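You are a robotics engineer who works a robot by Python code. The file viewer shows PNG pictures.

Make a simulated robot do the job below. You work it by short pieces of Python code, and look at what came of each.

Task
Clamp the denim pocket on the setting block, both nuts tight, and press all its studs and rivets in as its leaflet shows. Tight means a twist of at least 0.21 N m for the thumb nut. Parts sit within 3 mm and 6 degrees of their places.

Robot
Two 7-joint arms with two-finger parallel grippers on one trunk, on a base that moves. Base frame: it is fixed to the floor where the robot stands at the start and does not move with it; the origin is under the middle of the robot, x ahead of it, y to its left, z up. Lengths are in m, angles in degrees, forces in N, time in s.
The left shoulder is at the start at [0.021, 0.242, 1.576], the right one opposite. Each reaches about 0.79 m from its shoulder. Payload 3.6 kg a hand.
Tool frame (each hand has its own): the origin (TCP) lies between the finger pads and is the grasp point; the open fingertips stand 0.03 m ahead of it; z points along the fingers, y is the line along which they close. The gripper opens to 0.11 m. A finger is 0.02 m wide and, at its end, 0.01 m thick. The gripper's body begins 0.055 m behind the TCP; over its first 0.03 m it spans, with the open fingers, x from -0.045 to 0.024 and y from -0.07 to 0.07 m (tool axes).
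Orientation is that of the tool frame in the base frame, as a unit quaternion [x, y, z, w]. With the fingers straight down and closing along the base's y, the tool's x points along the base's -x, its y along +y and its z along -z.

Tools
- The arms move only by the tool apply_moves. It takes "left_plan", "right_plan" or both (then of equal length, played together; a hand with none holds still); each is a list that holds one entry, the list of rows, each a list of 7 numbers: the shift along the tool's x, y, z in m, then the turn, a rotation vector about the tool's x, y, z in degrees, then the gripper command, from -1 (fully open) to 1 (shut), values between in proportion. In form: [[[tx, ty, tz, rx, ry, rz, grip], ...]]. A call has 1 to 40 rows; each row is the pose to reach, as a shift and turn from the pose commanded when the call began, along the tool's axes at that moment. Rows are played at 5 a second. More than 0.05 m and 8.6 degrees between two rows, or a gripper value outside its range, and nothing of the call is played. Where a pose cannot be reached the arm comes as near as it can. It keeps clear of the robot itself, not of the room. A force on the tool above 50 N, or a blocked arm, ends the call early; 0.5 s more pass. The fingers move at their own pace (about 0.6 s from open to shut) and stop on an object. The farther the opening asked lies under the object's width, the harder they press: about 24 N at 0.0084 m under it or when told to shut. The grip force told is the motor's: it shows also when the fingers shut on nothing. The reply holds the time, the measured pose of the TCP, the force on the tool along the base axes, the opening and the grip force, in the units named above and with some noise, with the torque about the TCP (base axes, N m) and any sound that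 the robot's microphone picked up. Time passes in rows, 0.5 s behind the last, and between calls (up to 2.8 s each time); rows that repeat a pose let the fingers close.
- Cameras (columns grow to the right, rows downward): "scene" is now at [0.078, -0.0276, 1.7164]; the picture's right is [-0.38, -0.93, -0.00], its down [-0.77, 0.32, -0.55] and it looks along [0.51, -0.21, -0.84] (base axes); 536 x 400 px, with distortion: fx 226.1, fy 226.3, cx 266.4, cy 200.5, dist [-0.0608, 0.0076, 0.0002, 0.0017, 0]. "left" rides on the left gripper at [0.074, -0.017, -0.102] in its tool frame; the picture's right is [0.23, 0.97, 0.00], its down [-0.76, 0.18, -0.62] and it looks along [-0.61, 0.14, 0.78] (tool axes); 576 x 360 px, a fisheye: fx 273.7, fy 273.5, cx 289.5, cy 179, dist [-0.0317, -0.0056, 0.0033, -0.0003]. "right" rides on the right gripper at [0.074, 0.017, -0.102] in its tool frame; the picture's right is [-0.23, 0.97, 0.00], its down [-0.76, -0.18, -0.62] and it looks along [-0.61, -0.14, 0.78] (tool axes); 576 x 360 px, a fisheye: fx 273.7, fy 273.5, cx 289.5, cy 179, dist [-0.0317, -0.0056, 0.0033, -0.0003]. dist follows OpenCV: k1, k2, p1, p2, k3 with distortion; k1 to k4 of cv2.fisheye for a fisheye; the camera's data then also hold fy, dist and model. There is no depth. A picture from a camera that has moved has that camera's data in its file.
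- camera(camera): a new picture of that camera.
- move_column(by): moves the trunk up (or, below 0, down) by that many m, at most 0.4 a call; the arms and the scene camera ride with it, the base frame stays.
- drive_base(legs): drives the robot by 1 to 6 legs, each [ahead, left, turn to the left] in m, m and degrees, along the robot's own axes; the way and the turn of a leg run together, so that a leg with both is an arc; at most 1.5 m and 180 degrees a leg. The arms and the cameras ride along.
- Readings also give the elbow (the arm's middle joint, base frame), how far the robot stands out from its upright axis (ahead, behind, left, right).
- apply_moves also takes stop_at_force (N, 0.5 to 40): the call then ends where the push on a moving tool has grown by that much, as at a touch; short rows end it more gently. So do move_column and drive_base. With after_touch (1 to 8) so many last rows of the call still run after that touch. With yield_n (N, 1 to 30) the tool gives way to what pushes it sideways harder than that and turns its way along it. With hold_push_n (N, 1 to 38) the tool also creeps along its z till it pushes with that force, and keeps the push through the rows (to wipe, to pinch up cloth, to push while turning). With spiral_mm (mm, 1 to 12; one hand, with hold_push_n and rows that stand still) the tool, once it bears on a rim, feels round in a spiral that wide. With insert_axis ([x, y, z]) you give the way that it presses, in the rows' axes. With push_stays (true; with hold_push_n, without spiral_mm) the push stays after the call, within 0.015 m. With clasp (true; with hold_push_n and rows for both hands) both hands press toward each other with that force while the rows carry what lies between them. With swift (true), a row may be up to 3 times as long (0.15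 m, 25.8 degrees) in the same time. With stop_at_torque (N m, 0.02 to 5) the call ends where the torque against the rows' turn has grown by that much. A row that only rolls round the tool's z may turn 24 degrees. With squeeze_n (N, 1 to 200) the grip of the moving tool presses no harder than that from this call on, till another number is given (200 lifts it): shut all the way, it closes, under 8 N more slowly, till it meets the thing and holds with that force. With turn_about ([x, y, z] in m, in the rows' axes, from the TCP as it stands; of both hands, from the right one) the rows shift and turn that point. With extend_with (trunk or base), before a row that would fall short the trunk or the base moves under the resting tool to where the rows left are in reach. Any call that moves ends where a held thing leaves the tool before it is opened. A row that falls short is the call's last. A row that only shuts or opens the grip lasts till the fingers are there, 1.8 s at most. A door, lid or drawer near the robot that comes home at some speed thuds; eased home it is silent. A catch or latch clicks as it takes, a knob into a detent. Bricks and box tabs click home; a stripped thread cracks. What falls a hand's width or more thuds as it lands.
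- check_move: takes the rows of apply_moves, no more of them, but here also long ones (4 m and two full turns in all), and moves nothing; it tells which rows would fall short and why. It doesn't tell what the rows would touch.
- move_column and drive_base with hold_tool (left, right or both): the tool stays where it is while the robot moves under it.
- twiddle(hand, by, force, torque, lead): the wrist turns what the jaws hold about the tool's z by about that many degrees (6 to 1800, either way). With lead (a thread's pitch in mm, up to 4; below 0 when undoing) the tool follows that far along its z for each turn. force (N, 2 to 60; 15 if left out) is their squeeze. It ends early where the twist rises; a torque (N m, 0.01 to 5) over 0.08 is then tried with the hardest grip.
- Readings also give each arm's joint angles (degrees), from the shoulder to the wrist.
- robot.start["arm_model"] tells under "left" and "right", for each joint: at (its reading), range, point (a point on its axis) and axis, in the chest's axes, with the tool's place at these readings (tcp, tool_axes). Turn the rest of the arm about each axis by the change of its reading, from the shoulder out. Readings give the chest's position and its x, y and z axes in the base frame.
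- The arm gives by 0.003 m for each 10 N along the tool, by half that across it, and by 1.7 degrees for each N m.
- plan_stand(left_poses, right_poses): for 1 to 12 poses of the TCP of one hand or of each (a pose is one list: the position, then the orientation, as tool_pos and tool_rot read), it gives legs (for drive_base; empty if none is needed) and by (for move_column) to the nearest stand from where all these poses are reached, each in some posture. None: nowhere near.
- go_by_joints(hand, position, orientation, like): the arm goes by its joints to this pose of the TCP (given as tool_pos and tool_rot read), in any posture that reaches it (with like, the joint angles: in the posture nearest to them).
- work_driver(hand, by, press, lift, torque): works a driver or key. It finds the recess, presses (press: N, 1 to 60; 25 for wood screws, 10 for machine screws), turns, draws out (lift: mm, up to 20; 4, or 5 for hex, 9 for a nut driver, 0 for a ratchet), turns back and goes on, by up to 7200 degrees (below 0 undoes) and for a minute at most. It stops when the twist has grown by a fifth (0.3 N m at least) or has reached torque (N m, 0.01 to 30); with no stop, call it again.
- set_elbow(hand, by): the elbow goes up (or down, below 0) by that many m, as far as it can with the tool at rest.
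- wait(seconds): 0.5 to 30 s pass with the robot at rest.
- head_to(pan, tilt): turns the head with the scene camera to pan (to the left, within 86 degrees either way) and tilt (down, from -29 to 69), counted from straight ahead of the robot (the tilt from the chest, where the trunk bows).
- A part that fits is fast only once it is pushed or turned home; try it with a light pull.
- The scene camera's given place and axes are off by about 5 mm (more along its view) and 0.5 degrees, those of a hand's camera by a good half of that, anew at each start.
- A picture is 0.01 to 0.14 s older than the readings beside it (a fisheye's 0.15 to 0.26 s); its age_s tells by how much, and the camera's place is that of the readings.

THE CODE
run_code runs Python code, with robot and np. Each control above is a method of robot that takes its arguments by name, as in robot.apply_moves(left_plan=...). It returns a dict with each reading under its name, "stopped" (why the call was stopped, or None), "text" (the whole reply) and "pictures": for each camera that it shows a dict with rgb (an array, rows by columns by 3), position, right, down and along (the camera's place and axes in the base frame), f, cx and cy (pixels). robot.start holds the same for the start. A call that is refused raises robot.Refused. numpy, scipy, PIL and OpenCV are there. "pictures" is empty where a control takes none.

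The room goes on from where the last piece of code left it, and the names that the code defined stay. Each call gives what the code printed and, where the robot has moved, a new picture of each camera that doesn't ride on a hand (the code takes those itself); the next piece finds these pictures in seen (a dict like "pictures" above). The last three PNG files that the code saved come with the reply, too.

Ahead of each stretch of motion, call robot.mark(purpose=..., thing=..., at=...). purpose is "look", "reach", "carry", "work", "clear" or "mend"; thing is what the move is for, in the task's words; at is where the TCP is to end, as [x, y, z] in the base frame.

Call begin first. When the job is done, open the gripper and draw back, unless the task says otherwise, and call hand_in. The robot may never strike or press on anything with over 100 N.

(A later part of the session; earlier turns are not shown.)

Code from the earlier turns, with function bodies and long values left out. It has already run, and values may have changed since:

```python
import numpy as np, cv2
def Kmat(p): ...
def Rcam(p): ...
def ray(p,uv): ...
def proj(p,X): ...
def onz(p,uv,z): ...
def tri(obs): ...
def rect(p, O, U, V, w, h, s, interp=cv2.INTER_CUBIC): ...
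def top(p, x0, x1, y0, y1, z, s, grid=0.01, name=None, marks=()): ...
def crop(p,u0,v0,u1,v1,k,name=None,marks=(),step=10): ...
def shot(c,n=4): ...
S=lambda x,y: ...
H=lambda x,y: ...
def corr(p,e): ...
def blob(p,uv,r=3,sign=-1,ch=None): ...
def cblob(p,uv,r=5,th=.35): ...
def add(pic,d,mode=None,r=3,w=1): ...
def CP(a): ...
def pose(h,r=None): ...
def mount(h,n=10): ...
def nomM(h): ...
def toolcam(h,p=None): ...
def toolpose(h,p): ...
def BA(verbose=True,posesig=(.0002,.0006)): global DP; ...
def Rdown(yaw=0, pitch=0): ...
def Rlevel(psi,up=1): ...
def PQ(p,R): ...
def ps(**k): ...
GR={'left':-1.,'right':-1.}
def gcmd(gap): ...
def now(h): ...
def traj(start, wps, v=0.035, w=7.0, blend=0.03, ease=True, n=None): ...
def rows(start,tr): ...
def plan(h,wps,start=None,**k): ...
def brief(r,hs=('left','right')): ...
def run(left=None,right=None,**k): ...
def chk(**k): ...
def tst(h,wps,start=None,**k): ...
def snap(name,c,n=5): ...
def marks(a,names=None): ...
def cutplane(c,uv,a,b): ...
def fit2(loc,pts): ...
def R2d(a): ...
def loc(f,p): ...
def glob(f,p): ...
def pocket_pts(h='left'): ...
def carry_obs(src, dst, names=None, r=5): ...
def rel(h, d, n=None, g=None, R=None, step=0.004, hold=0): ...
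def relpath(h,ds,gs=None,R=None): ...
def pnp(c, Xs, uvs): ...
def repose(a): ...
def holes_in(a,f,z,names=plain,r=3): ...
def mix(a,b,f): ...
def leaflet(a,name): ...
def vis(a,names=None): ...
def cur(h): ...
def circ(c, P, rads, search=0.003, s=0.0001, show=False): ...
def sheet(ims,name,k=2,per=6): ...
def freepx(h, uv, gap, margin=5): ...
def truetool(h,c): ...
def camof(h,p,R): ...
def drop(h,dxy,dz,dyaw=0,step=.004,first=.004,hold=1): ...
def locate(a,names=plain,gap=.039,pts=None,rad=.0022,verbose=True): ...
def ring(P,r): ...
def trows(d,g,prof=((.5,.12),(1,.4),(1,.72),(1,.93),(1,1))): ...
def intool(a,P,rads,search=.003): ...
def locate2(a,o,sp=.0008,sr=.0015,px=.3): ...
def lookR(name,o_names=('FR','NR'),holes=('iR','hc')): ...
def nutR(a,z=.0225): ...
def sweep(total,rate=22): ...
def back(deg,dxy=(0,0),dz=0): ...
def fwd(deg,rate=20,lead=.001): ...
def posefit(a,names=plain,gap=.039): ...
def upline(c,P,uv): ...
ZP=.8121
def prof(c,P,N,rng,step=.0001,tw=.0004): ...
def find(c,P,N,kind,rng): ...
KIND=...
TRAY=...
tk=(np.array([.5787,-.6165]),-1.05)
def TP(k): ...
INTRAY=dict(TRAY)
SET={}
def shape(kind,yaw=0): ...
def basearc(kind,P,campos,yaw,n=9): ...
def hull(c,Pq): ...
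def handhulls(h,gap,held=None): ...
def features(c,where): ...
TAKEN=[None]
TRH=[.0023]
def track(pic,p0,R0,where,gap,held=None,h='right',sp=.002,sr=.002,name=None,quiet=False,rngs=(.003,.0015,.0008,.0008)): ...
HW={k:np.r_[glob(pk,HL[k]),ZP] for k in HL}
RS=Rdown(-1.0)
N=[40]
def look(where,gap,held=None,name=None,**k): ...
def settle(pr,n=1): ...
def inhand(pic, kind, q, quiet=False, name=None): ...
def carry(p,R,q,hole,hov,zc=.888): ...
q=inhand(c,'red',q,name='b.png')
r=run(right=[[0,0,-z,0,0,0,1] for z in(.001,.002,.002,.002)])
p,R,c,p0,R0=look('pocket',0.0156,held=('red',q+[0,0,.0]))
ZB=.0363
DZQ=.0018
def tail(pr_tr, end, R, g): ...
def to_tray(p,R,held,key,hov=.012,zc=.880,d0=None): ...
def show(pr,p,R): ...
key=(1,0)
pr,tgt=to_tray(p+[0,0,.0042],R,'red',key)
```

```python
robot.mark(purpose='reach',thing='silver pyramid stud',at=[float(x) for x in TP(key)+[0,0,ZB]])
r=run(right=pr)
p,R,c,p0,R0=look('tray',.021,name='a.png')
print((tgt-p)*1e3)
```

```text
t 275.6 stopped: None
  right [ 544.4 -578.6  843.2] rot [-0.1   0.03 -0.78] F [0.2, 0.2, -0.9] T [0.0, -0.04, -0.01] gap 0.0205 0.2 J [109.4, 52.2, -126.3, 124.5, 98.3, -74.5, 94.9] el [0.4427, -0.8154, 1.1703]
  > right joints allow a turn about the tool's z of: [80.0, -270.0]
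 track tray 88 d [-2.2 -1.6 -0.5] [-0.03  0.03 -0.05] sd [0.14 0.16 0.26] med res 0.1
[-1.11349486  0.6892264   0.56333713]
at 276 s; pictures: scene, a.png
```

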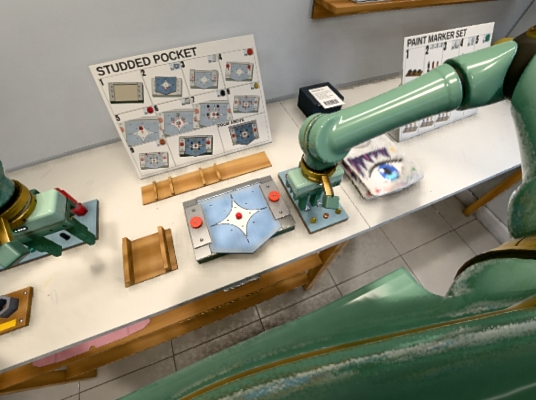

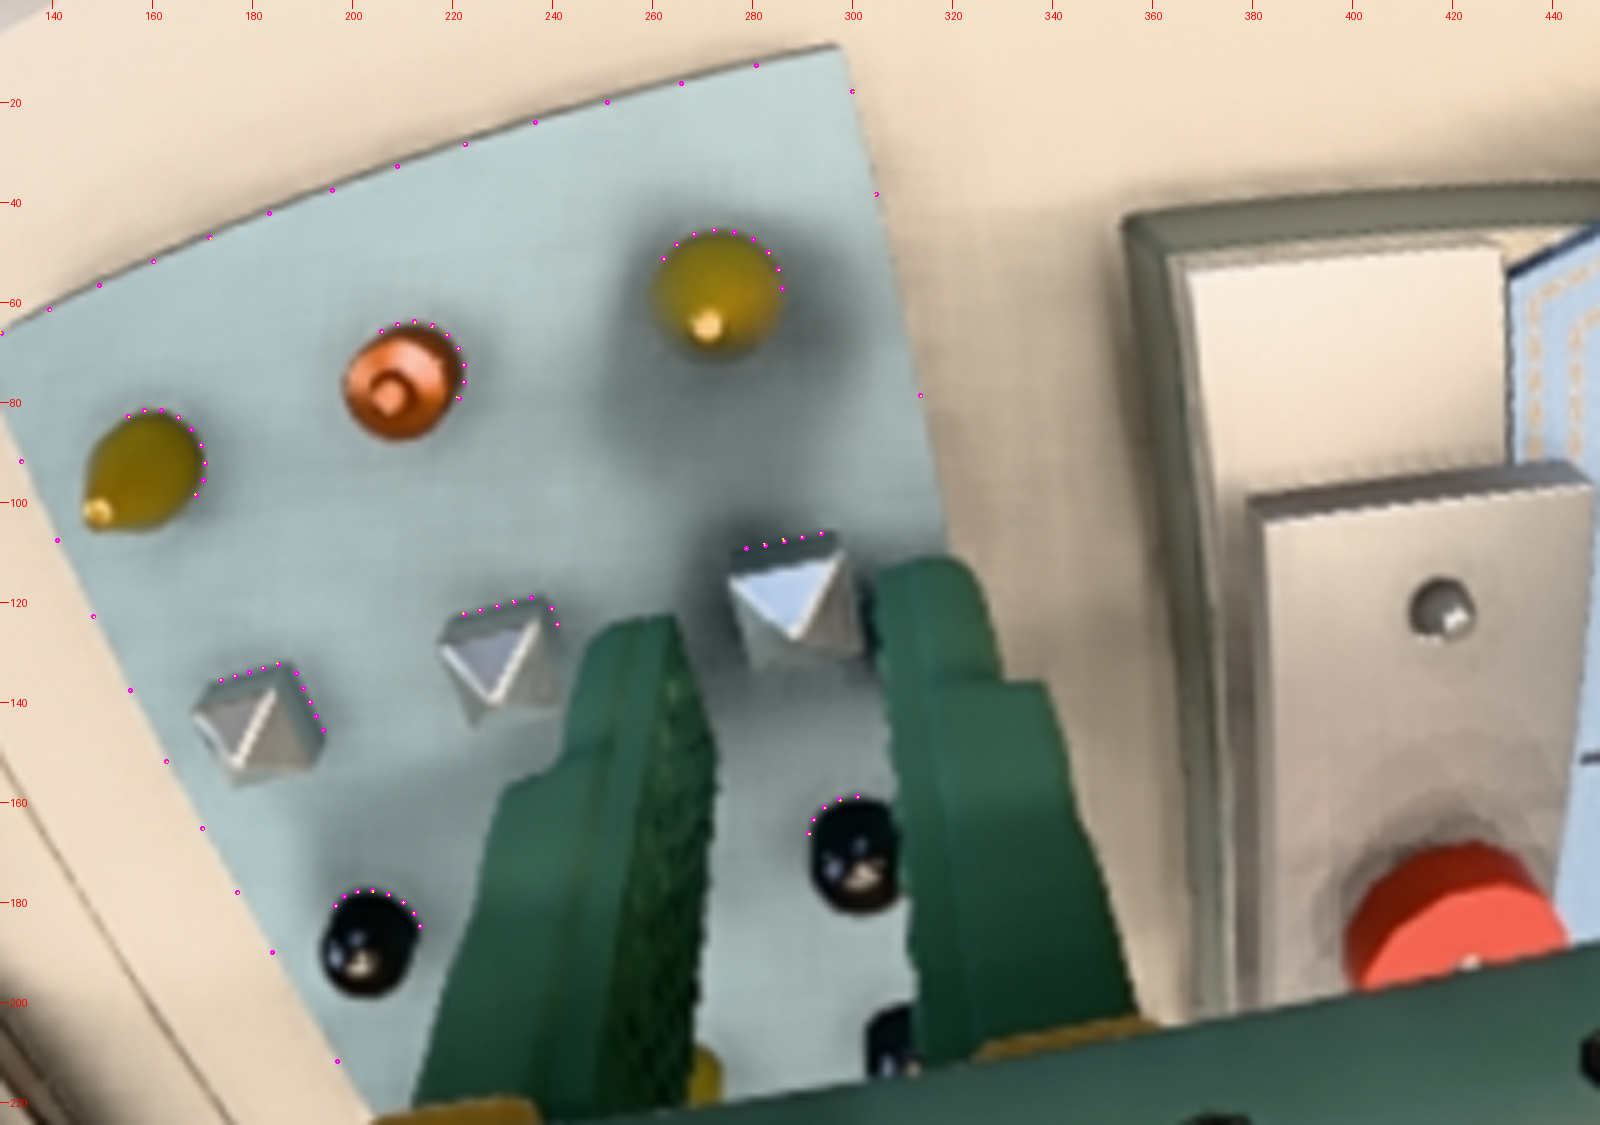

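```python
def grasp(key,p,R,name=None):
    kind=TRAY[key]; T=TP(key); d=T+[0,0,ZB]-RS.apply([-.0003,-.0003,0])-p; rv=(R.inv()*RS).as_rotvec(degrees=True); g=GR['right']
    pr=[[float(x) for x in np.r_[R.inv().apply([d[0],d[1],d[2]*f]),rv,g]] for f in(.3,.7,.93,1,1)]
    pr+=[pr[-1][:6]+[1.]]*2
    r=run(right=pr)
    p,R,c,p0,R0=look('tray',2*KIND[kind]['R'],name=name)
    q=R.inv().apply(T-p); print(' by tray',(q*1e3).round(2)); q=inhand(c,kind,q)
    q=q+DZQ*np.array([.48,.12,-1.]); q=inhand(c,kind,q,name='b.png')
    return r,p,R,q
r,p,R,q=grasp(key,p,R,'a.png')
```

```text
t 277.3 stopped: None
  right [ 541.2 -580.3  832.7] rot [ 0.3  -0.21 -0.77] F [-0.3, -0.6, 0.3] T [0.0, 0.0, -0.02] gap 0.012 23.7 J [104.4, 53.3, -122.8, 123.8, 96.0, -75.6, 95.0] el [0.4397, -0.8162, 1.1534]
  > right joints allow a turn about the tool's z of: [80.0, -270.0]
 track tray 85 d [-1.4  0.2 -1.3] [-0.01  0.05 -0.01] sd [0.13 0.15 0.27] med res 0.09
 by tray [-1.1  -0.46 36.02]
 in hand [-0.96 -0.2  36.02] n 9 edge 0.31 res 0.08
 in hand [-0.09 -0.2  34.22] n 9 edge 0.29 res 0.08
at 277 s; pictures: scene, a.png, b.png
```

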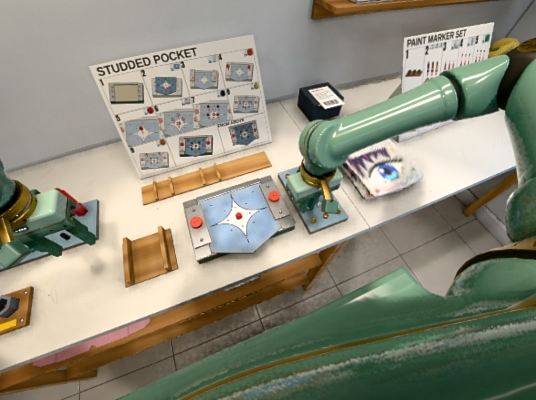

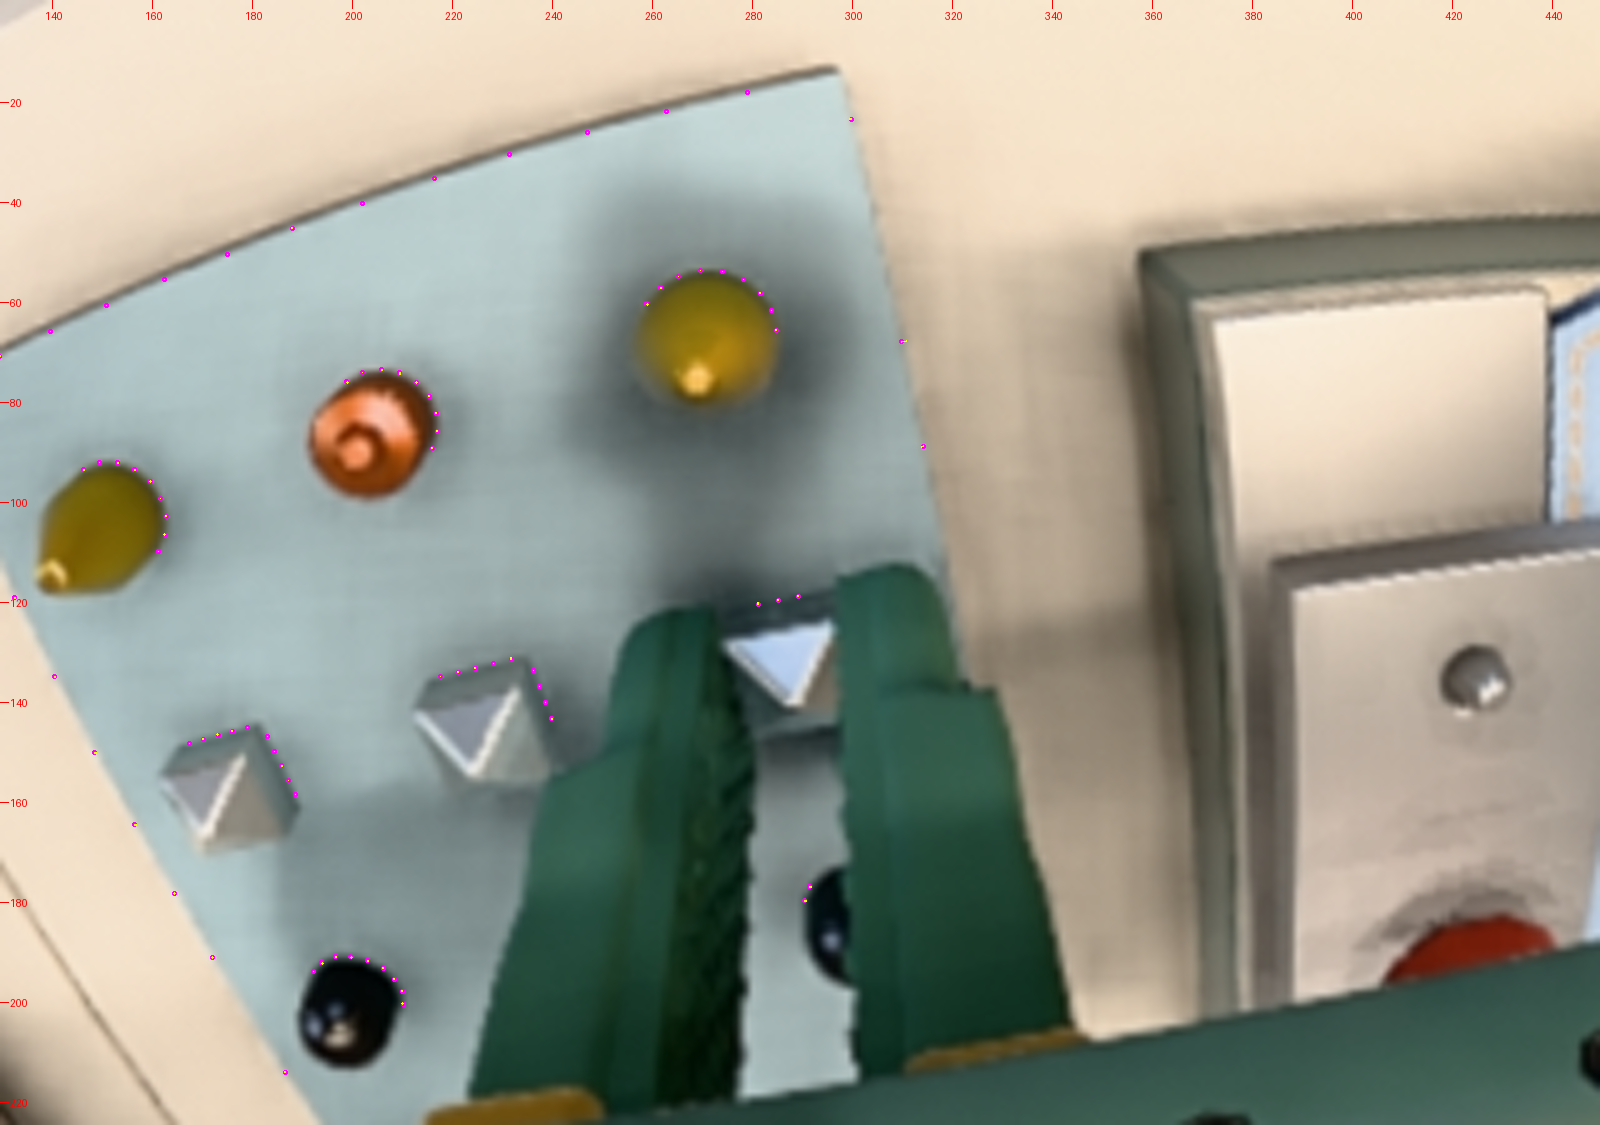

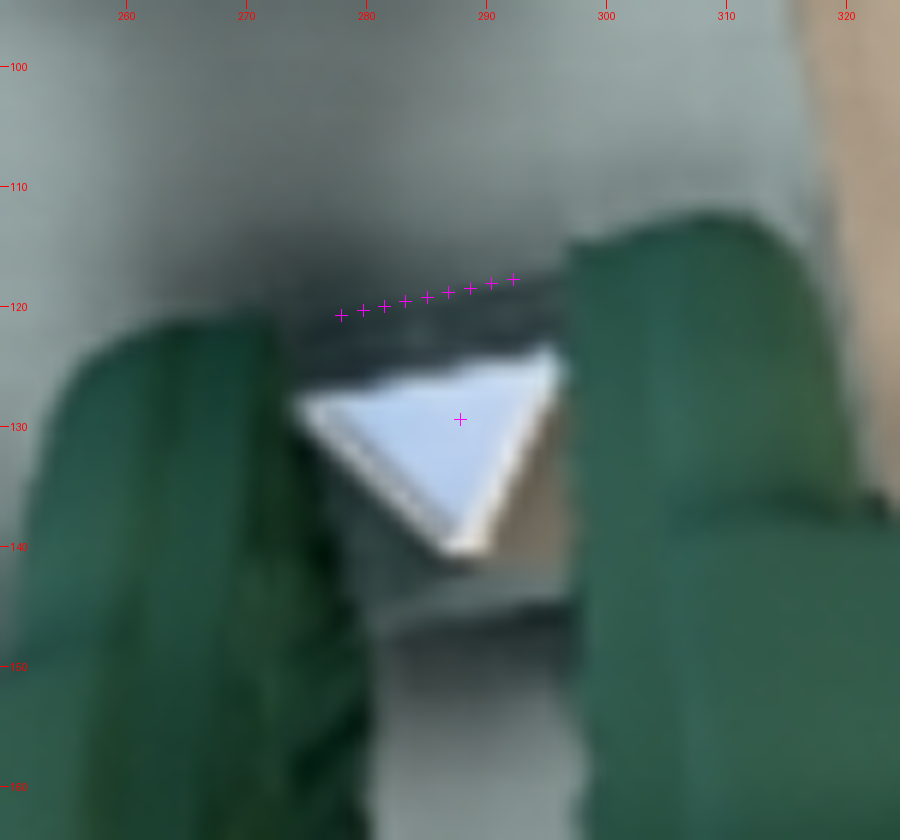

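```python
def carry(p,R,q,hole,hov=.013,zc=.888):
    tgt=HW[hole]+[0,0,hov]-RS.apply(q); d=(tgt-p)[:2]; u=d/np.linalg.norm(d)
    st=(p,R,1.); up=(p+[0,0,.016],R,1.)
    tr=traj(st,[up],n=2,ease=False)
    tr+=traj(up,[(np.r_[p[:2]+u*.010,zc-.012],RS,1.),(np.r_[p[:2]+u*.036,zc],RS,1.),(np.r_[tgt[:2]-u*.018,zc-.004],RS,1.),(tgt+[0,0,.012],RS,1.),(tgt+[0,0,.004],RS,1.)],v=.036,blend=.016)
    return rows(st,tail(tr,tgt,RS,1.)),tgt
def bring(key,hole,p,R,q,thing,name='a.png'):
    kind=TRAY[key]; INTRAY.pop(key,None)
    pr,tgt=carry(p,R,q,hole)
    robot.mark(purpose='carry',thing=thing,at=[float(x) for x in HW[hole]-RS.apply(q)])
    r=run(right=pr)
    p,R,c,p0,R0=look('pocket',2*KIND[kind]['R'],held=(kind,q),name=name)
    q=inhand(c,kind,q,name='b.png' if name else None); e=HW[hole]-(p+R.apply(q)); print(' e',(e*1e3).round(2))
    return r,p,R,q,e
hole='iN'
pr,tgt=carry(p,R,q,hole); show(pr,p,R)
r,p,R,q,e=bring(key,hole,p,R,q,'silver pyramid stud')
```

```text
[[ 540.2 -579.5  839.     1. ]
 [ 540.2 -579.5  847.     1. ]
 [ 540.4 -576.1  856.9    1. ]
 [ 541.1 -561.7  879.6    1. ]
 [ 542.7 -532.2  887.6    1. ]
 [ 544.4 -500.9  886.5    1. ]
 [ 546.1 -469.5  885.4    1. ]
 [ 547.8 -438.2  884.3    1. ]
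 [ 549.1 -413.8  872.3    1. ]
 [ 549.3 -411.   863.3    1. ]
 [ 549.3 -411.   860.5    1. ]
 [ 549.3 -411.   859.3    1. ]
 [ 549.3 -411.   859.3    1. ]]
t 280.0 stopped: None
  right [ 552.1 -410.9  858.9] rot [-0.41  0.14 -1.37] F [-0.2, 0.4, -0.2] T [0.02, 0.0, -0.01] gap 0.012 24.4 J [105.9, 21.3, -116.6, 113.7, 107.0, -77.8, 115.4] el [0.5329, -0.6722, 1.17]
  > right joints allow a turn about the tool's z of: [60.0, -300.0]
 track pocket 55 d [-1.8 -0.2  0.8] [ 0.02  0.   -0.06] sd [0.29 0.14 0.46] med res 0.14
 in hand [-0.09 -0.2  34.22] n 9 edge 0.55 res 0.1
 e [ -0.68  -0.15 -13.5 ]
at 280 s; pictures: scene, a.png, b.png
```

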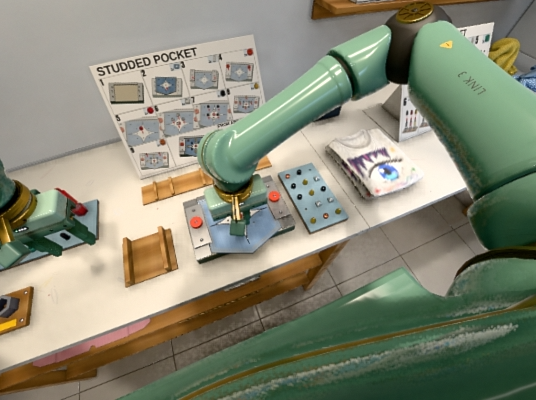

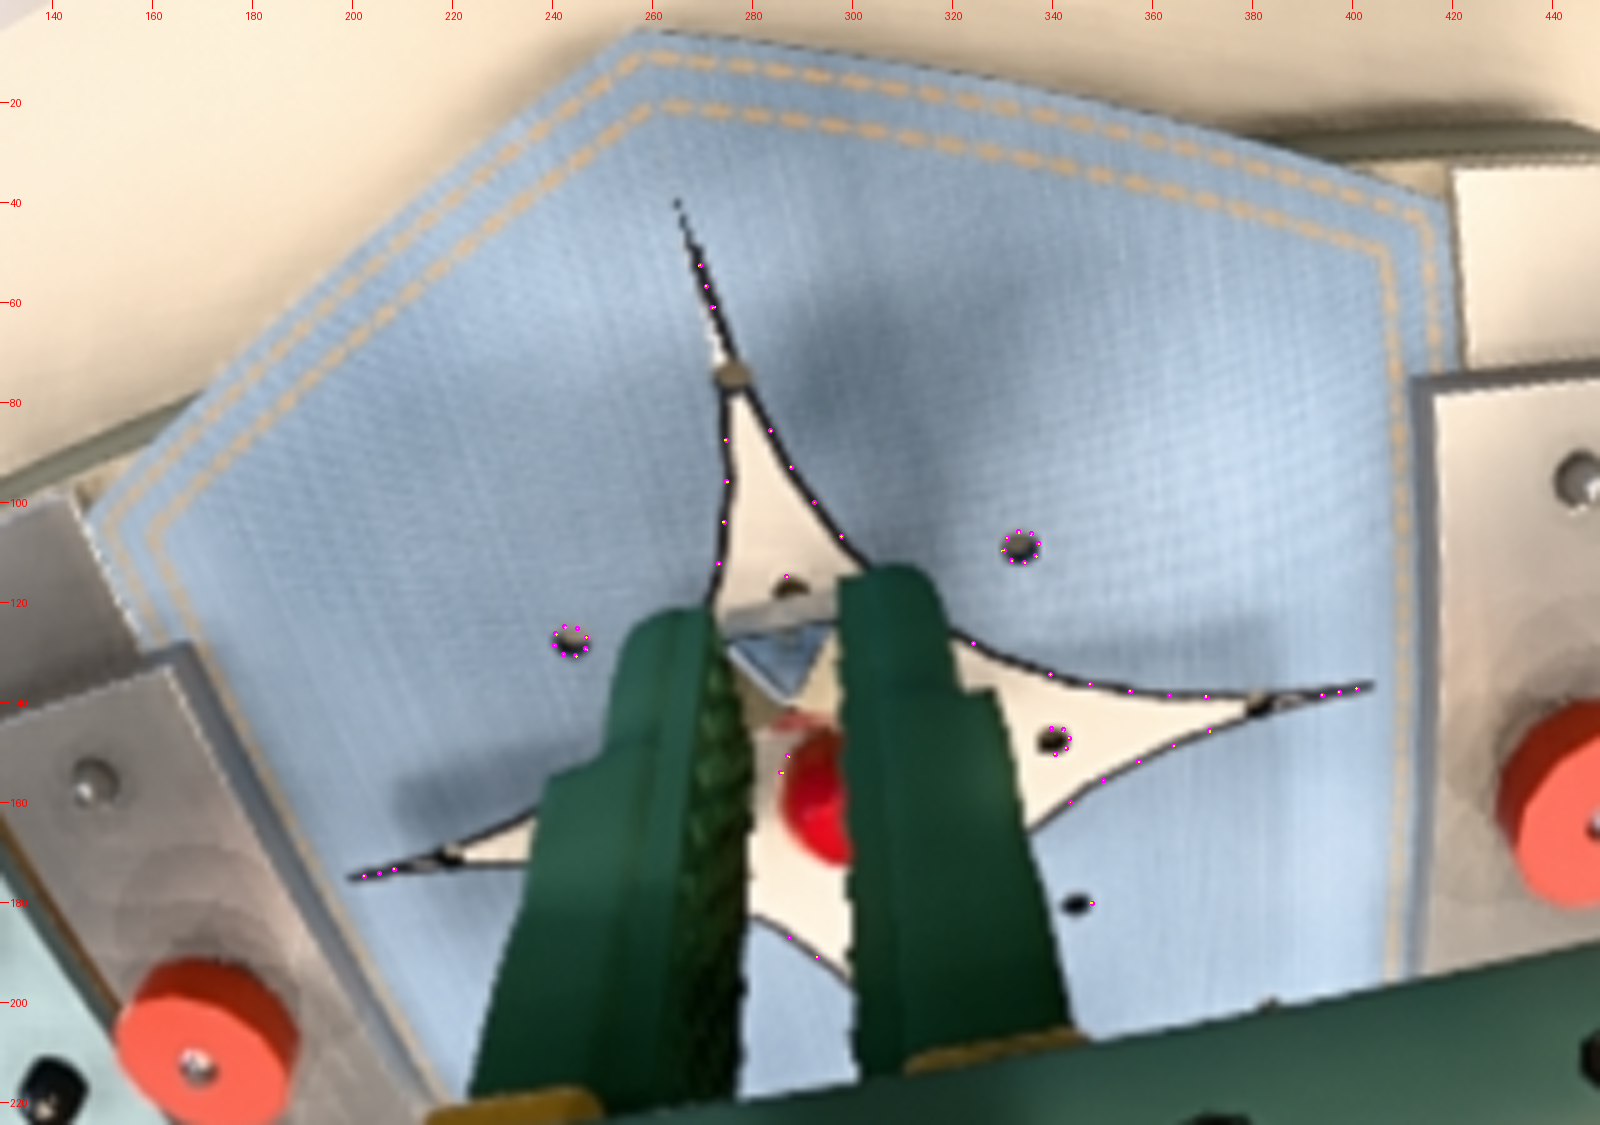

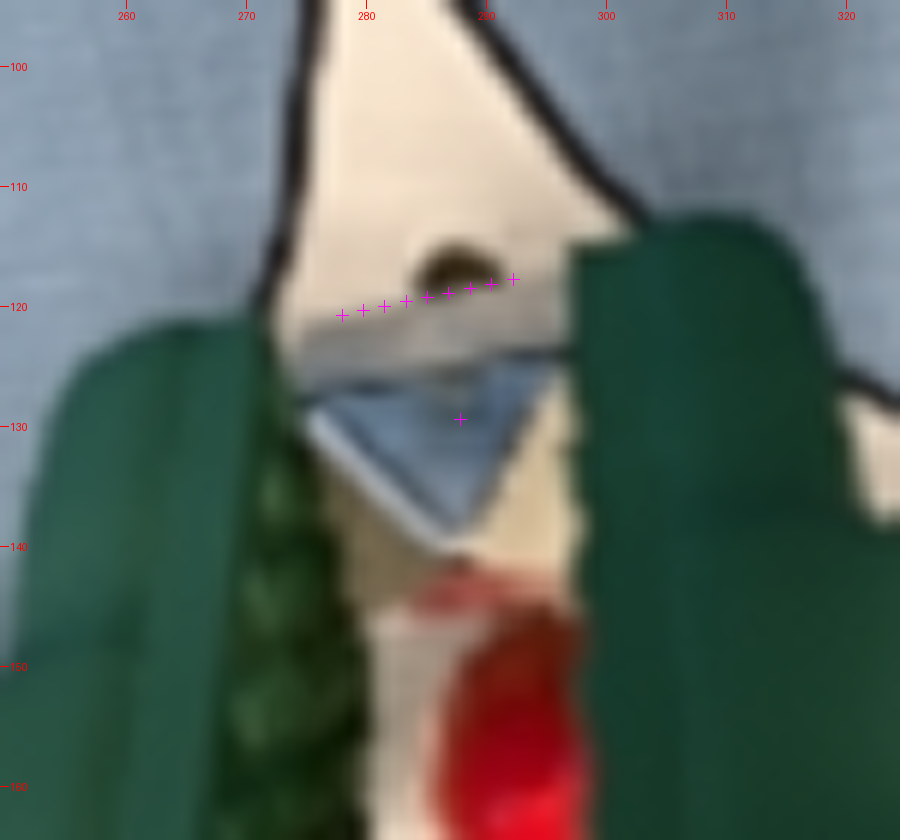

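```python
def lower(hole,kind,p,R,q,over=.005):
    tgt=HW[hole]-RS.apply(q); d=tgt-p; rv=(R.inv()*RS).as_rotvec(degrees=True); h=-d[2]
    zs=list(np.linspace(.002,h-.002,4))+list(np.arange(h,h+over+1e-6,.0017))
    pr=[[float(x) for x in np.r_[R.inv().apply([d[0],d[1],-z]),rv,1]] for z in zs]
    r=run(right=pr,stop_at_force=4)
    p,R,c,p0,R0=look('pocket',2*KIND[kind]['R'],held=(kind,q))
    q2=inhand(c,kind,q); e=HW[hole]-(p+R.apply(q2)); print(' z',round(p[2]*1e3,2),'e',(e*1e3).round(2))
    return r,p,R,q2,e,c
def press(hole,kind,q,F,thing,depth=.012):
    robot.mark(purpose='work',thing=thing,at=[float(x) for x in HW[hole]-RS.apply(q)])
    r=run(right=[[0,0,float(z),0,0,0,1] for z in np.arange(.002,depth+1e-6,.002)],stop_at_force=F)
    p,R,c,p0,R0=look('pocket',2*KIND[kind]['R'],held=(kind,q))
    q2=inhand(c,kind,q); e=HW[hole]-(p+R.apply(q2)); print(' z',round(p[2]*1e3,2),'e',(e*1e3).round(2))
    return r,p,R,q2,e,c
r,p,R,q,e,c=lower(hole,'pyr',p,R,q)
crop(c,230,80,345,180,10,'a.png')
```

```text
t 281.6 stopped: stopped in row 6 (right hand): the force on the tool changed by as much as was asked; the commanded pose now lies on the row's line, as far along as the tool got
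  right [ 549.6 -411.7  847.1] rot [ 0.04  0.01 -0.89] F [-2.6, -1.5, -5.5] T [-0.03, 0.02, 0.05] gap 0.012 24.3 J [104.4, 21.4, -117.0, 113.5, 104.8, -76.9, 114.9] el [0.5317, -0.674, 1.1637]
  > right joints allow a turn about the tool's z of: [60.0, -290.0]
  > heard: snap
  > stopped in row 6 (right hand): the force on the tool changed by as much as was asked; the commanded pose now lies on the row's line, as far along as the tool got
 track pocket 47 d [-1.2  0.4  0. ] [-0.03  0.01  0.  ] sd [0.33 0.13 0.47] med res 0.13
 in hand [-0.11 -0.2  34.22] n 9 edge 0.51 res 0.04
 z 847.56 e [ 0.43  0.14 -1.24]
at 282 s; pictures: scene, a.png
```

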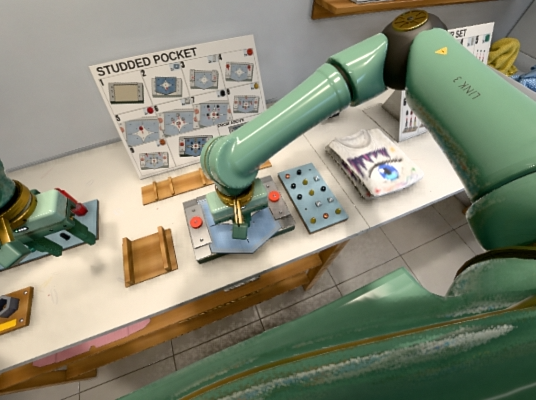

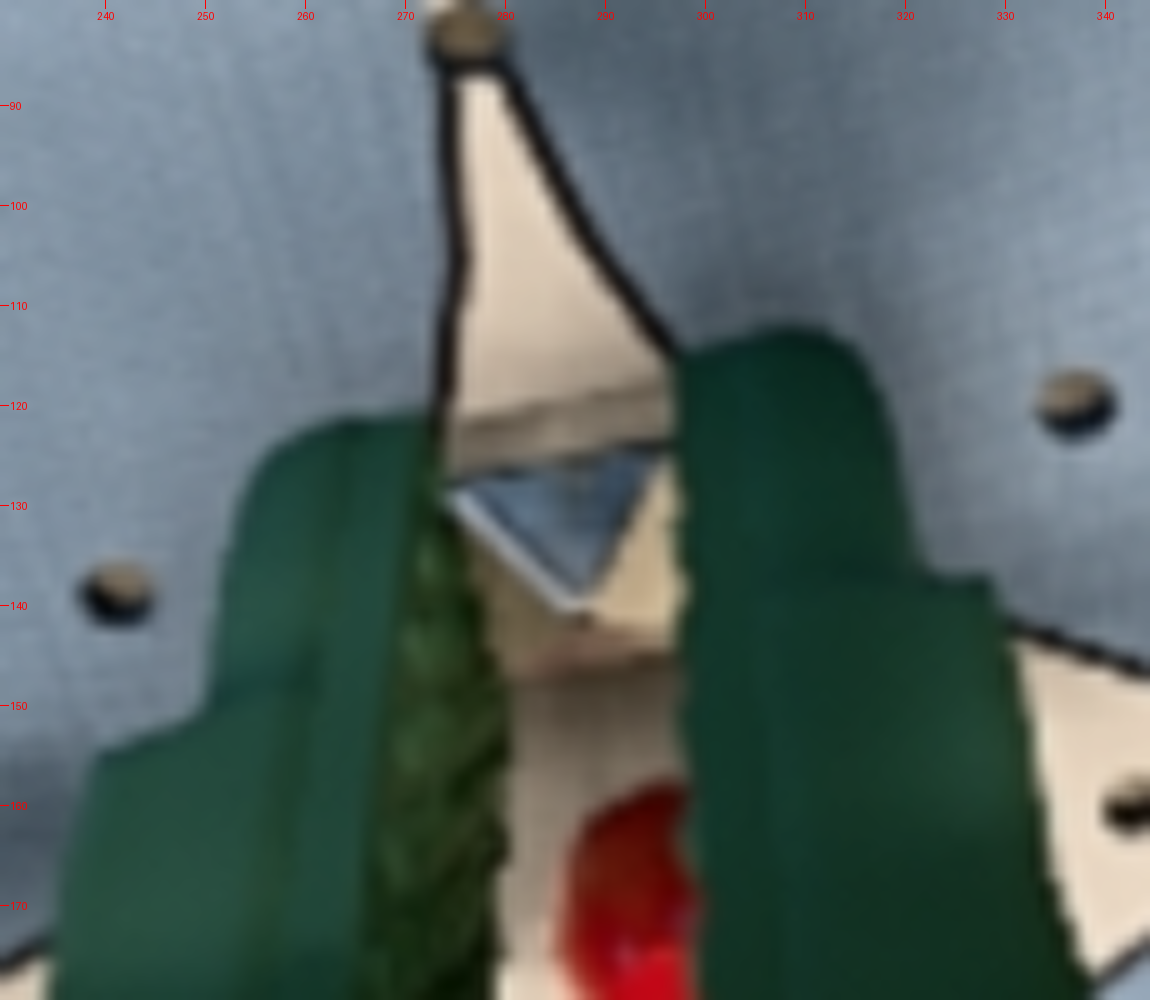

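```python
SET['iN']='pyr'; DZQ=.001
def fetch(r,p,R,held,key,thing,name='a.png',**k):
    F=np.array(r['right_contact_force']); off=-F*[.0002,.0002,.0004]
    pr,tgt=to_tray(p+off,R,held,key,**k)
    robot.mark(purpose='reach',thing=thing,at=[float(x) for x in TP(key)+[0,0,ZB]])
    r=run(right=pr)
    p,R,c,p0,R0=look('tray',2*KIND[TRAY[key]]['R']+.008,name=name); print(' to hover',((tgt-p)*1e3).round(2))
    return r,p,R
key=(1,1)
r,p,R=fetch(r,p,R,'pyr',key,'silver pyramid stud',d0=.0165)
sc=snap('S%d'%N[0],'scene',5); crop(sc,180,160,360,270,7,'b.png')
```

```text
t 285.5 stopped: None
  right [ 542.9 -616.5  842.5] rot [-0.07  0.03 -0.87] F [-0.1, -0.3, -0.5] T [-0.02, 0.0, 0.0] gap 0.0211 0.1 J [106.5, 60.3, -122.9, 123.9, 98.6, -77.6, 88.1] el [0.4077, -0.8387, 1.1575]
  > right joints allow a turn about the tool's z of: [80.0, -260.0]
 track tray 79 d [-2.  -0.3  1. ] [-0.02  0.    0.01] sd [0.13 0.14 0.24] med res 0.09
 to hover [-0.5   0.68  0.29]
at 285 s; pictures: scene, a.png, b.png
```

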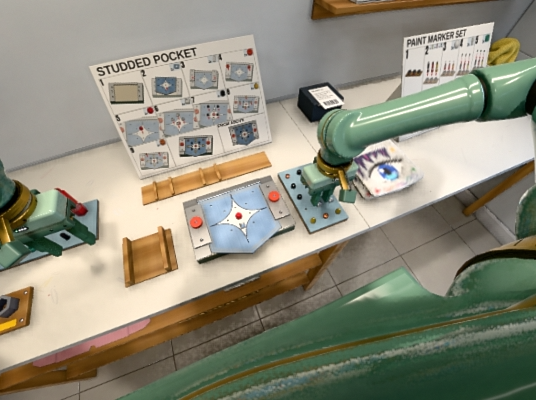

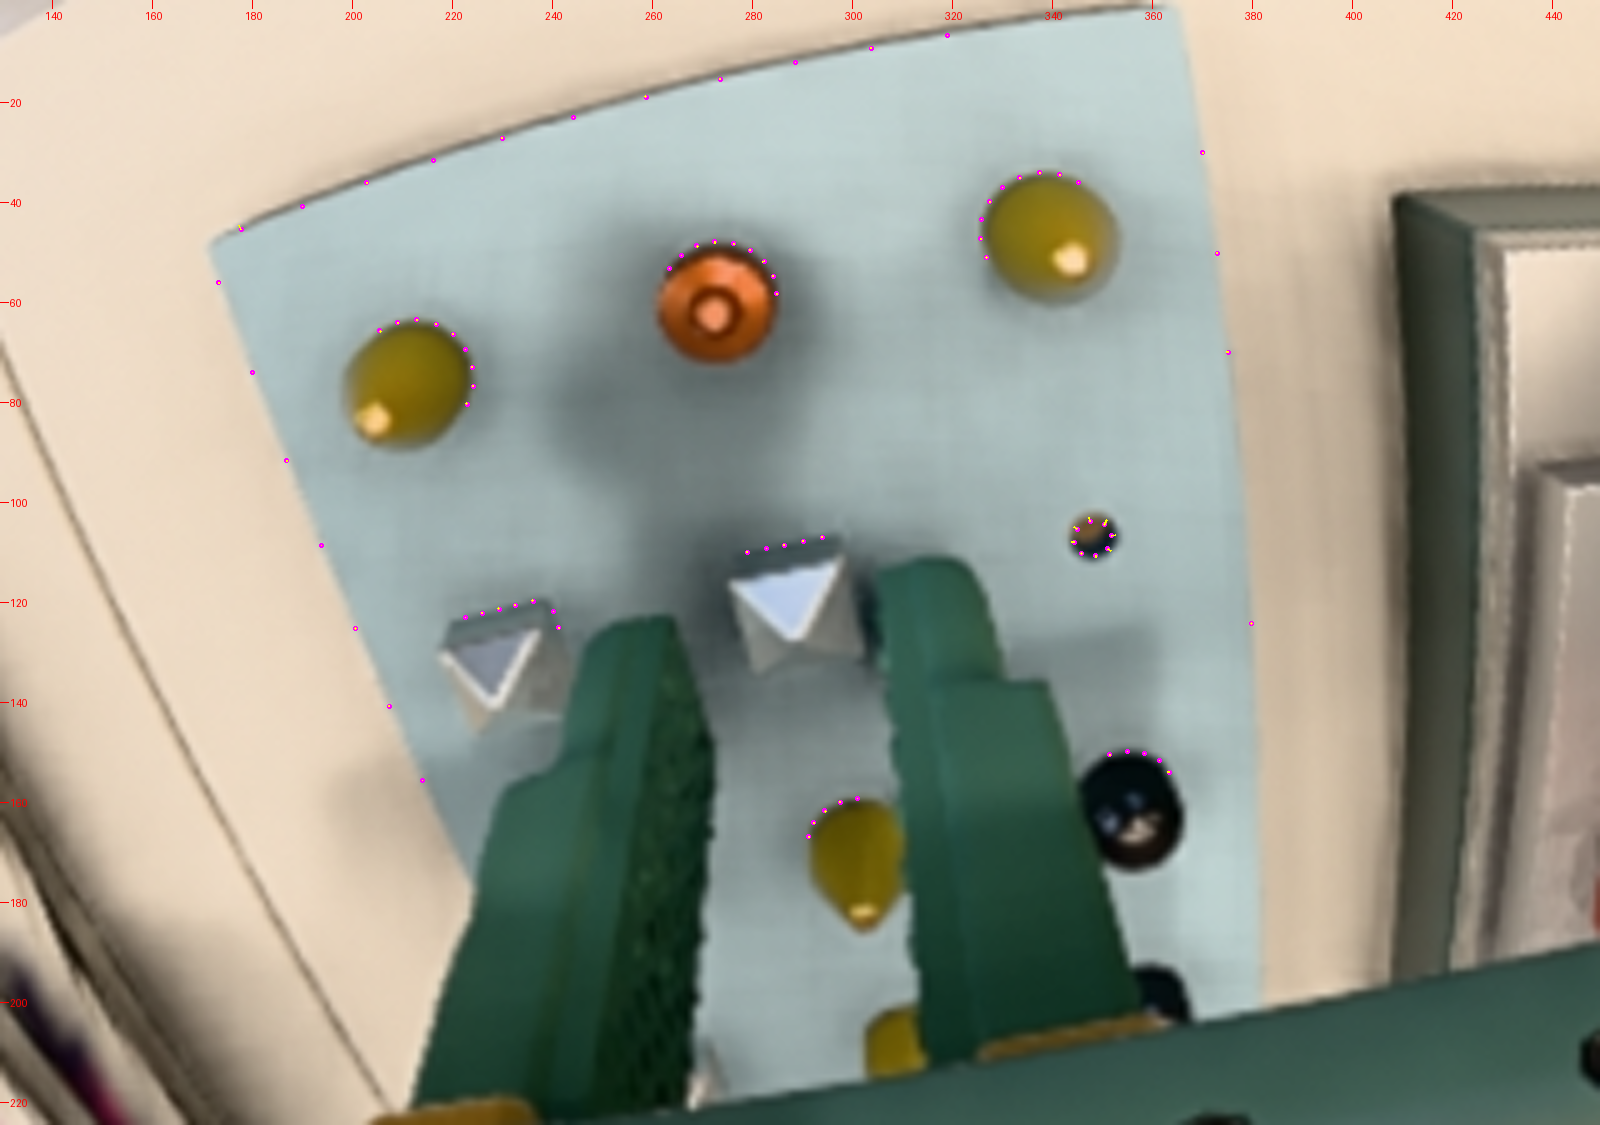

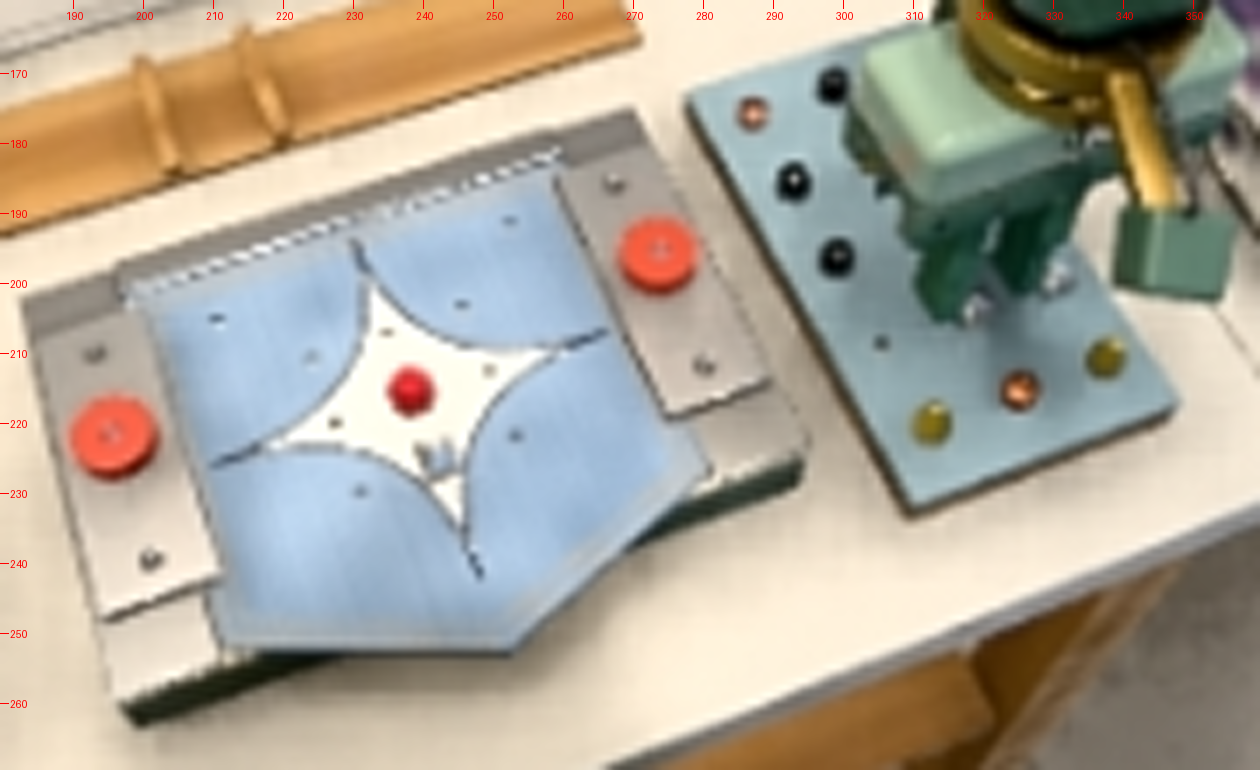

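```python
TRH[0]=.0028
r,p,R,q=grasp(key,p,R)
assert .011<r['right_finger_gap']<.0135
hole='iL'
r,p,R,q,e=bring(key,hole,p,R,q,'silver pyramid stud')
```

```text
t 287.1 stopped: None
  right [ 541.8 -615.2  831.3] rot [ 0.48  0.12 -1.37] F [0.0, -0.3, -0.7] T [-0.01, 0.0, 0.01] gap 0.012 23.8 J [104.5, 59.9, -122.9, 123.1, 96.4, -75.7, 88.2] el [0.4084, -0.8393, 1.1508]
  > right joints allow a turn about the tool's z of: [80.0, -260.0]
 track tray 83 d [-1.9  0.1 -1.3] [-0.02 -0.   -0.02] sd [0.11 0.12 0.2 ] med res 0.09
 by tray [-0.85 -0.86 34.64]
 in hand [-0.41 -0.2  34.64] n 9 edge 0.42 res 0.02
 in hand [ 0.08 -0.2  33.64] n 9 edge 0.42 res 0.02
t 290.2 stopped: None
  right [ 579.8 -382.   858.3] rot [-0.28 -0.33 -0.92] F [-0.5, -0.8, -0.3] T [-0.03, -0.01, 0.01] gap 0.012 23.9 J [105.3, 15.9, -115.3, 104.8, 110.4, -77.9, 110.9] el [0.5395, -0.6433, 1.1668]
  > right joints allow a turn about the tool's z of: [80.0, -290.0]
 track pocket 97 d [-1.8 -0.8  0.8] [0.   0.   0.04] sd [0.16 0.15 0.36] med res 0.13
 in hand [ 1.11 -0.2  33.64] n 6 edge 0.42 res 0.33
 e [  0.81  -0.95 -12.95]
at 290 s; pictures: scene, a.png, b.png
```

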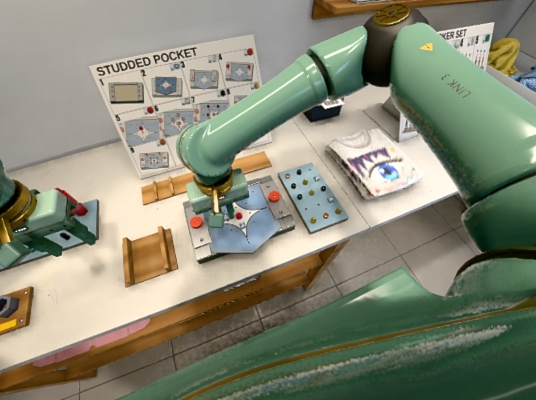

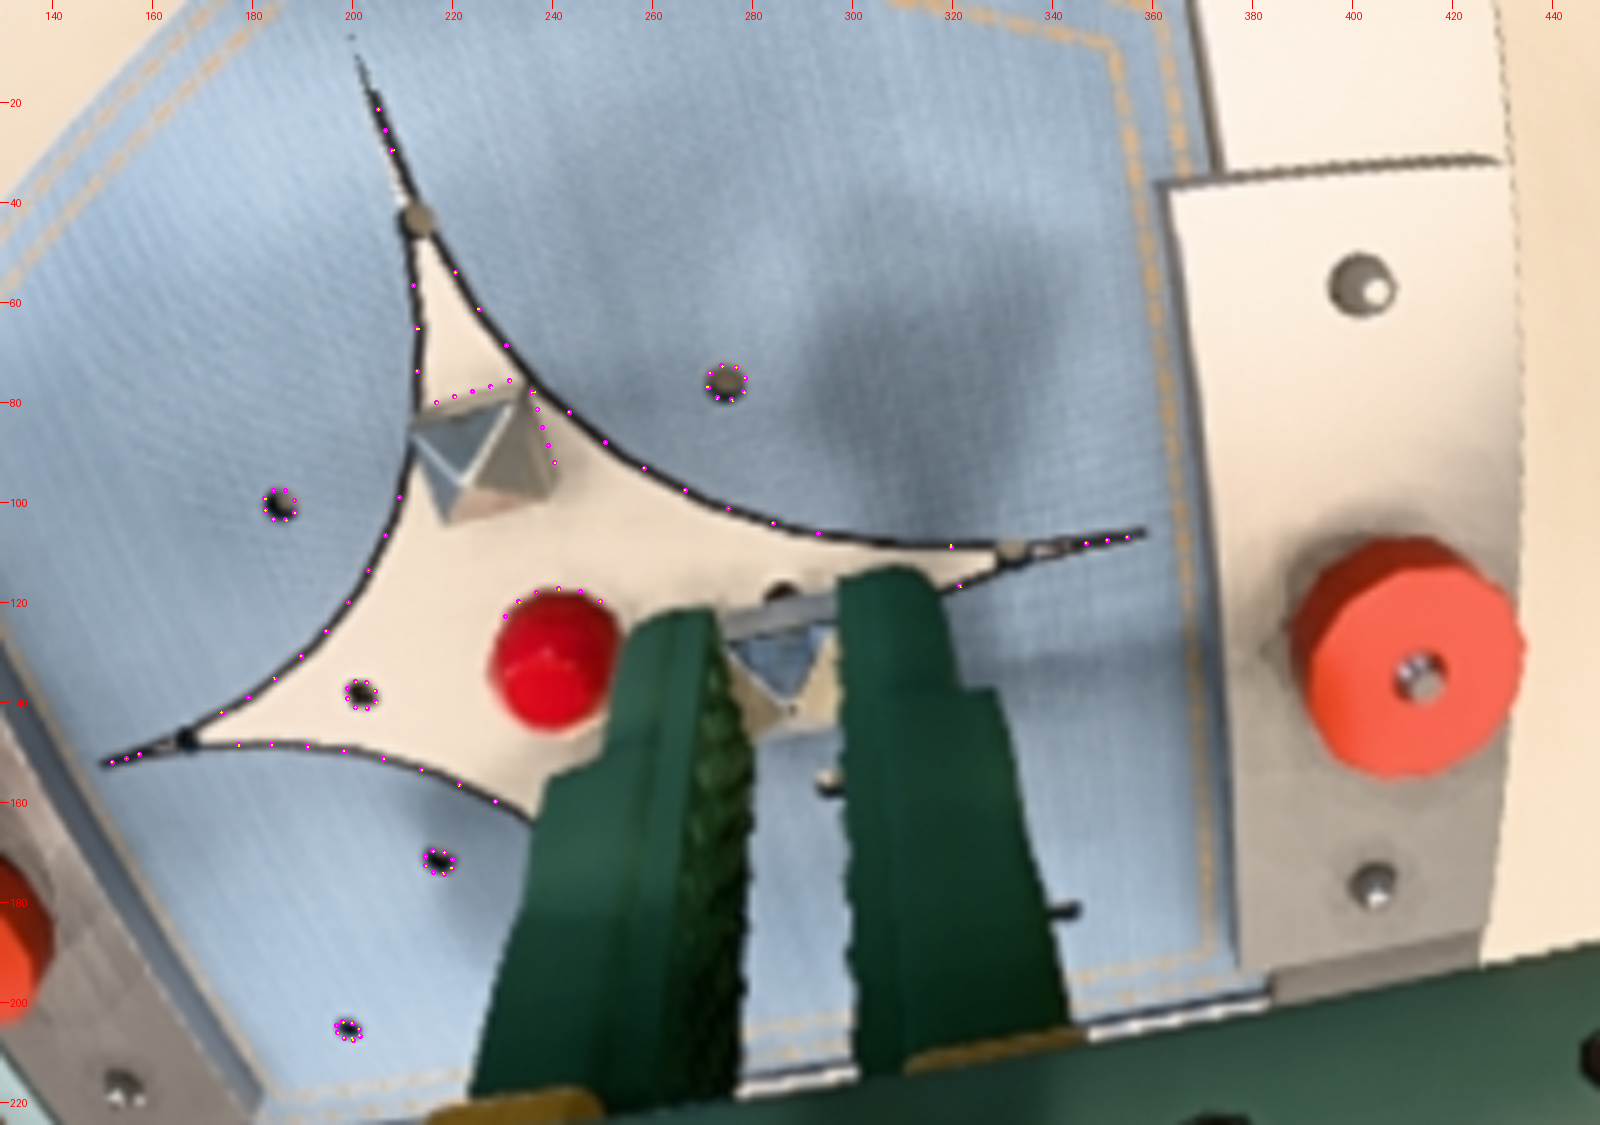

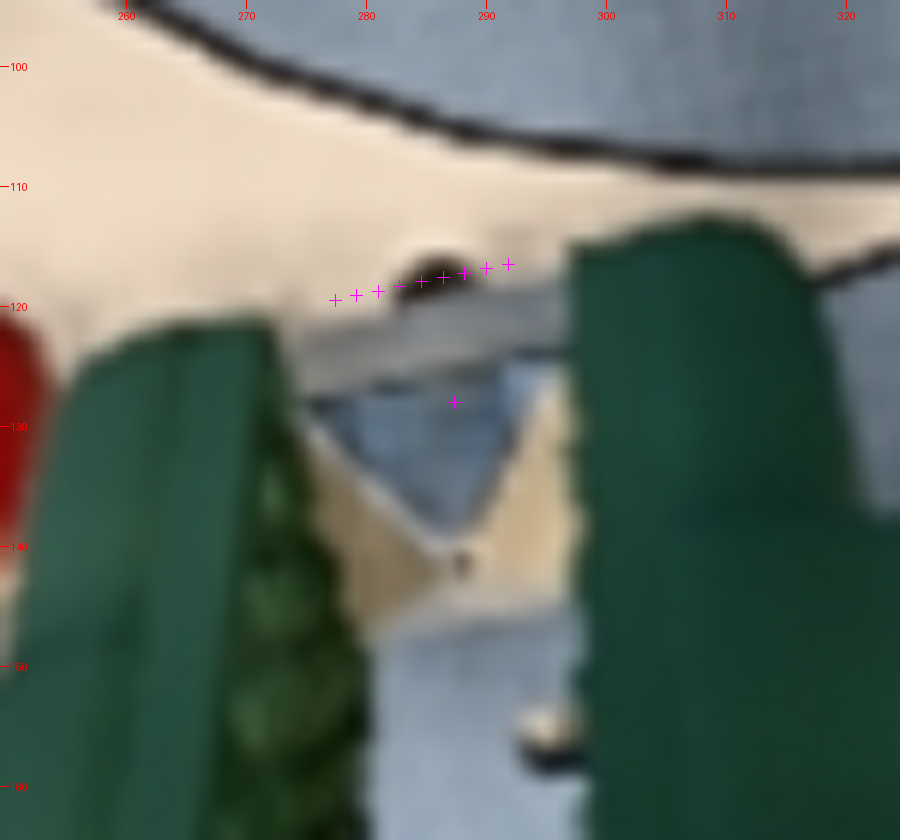

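```python
q=np.array([.00008,-.0002,.03364])
def lower(hole,kind,p,R,q,over=.007,F=6):
    tgt=HW[hole]-RS.apply(q); d=tgt-p; rv=(R.inv()*RS).as_rotvec(degrees=True); h=-d[2]; print(' d',(d*1e3).round(2))
    zs=list(np.linspace(.002,h-.002,4))+list(np.arange(h,h+over+1e-6,.0017))
    pr=[[float(x) for x in np.r_[R.inv().apply([d[0],d[1],-z]),rv,1]] for z in zs]
    robot.mark(purpose='work',thing=NAME[kind],at=[float(x) for x in tgt])
    r=run(right=pr,stop_at_force=F)
    p,R,c,p0,R0=look('pocket',2*KIND[kind]['R'],held=(kind,q))
    q2=inhand(c,kind,q); e=HW[hole]-(p+R.apply(q2)); print(' z',round(p[2]*1e3,2),'e',(e*1e3).round(2))
    crop(c,230,80,345,180,8,'c.png')
    if 'snap' in r['text']: SET[hole]=kind
    return r,p,R,e
NAME={'pyr':'silver pyramid stud','blk':'black stud','con':'brass cone stud','riv':'copper rivet'}
r,p,R,e=lower(hole,'pyr',p,R,q)
```

```text
d [ -0.03  -1.12 -12.95]
t 292.3 stopped: stopped in row 8 (right hand): the force on the tool changed by as much as was asked; the commanded pose now lies on the row's line, as far along as the tool got
  right [ 579.4 -384.   846.1] rot [-0.1   0.27 -1.25] F [-2.6, -1.0, 2.3] T [0.03, 0.0, 0.01] gap 0.012 23.9 J [103.6, 15.9, -115.8, 103.9, 109.1, -77.0, 110.5] el [0.5407, -0.6438, 1.1589]
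  > right joints allow a turn about the tool's z of: [80.0, -290.0]
  > heard: snap
  > stopped in row 8 (right hand): the force on the tool changed by as much as was asked; the commanded pose now lies on the row's line, as far along as the tool got
 track pocket 86 d [-1.4  0.5 -0.4] [0.02 0.   0.01] sd [0.17 0.15 0.36] med res 0.13
 in hand [-1.000e-02 -2.000e-01  3.364e+01] n 9 edge 0.65 res 0.06
 z 845.88 e [ 0.05  0.21 -0.14]
at 292 s; pictures: scene, c.png
```

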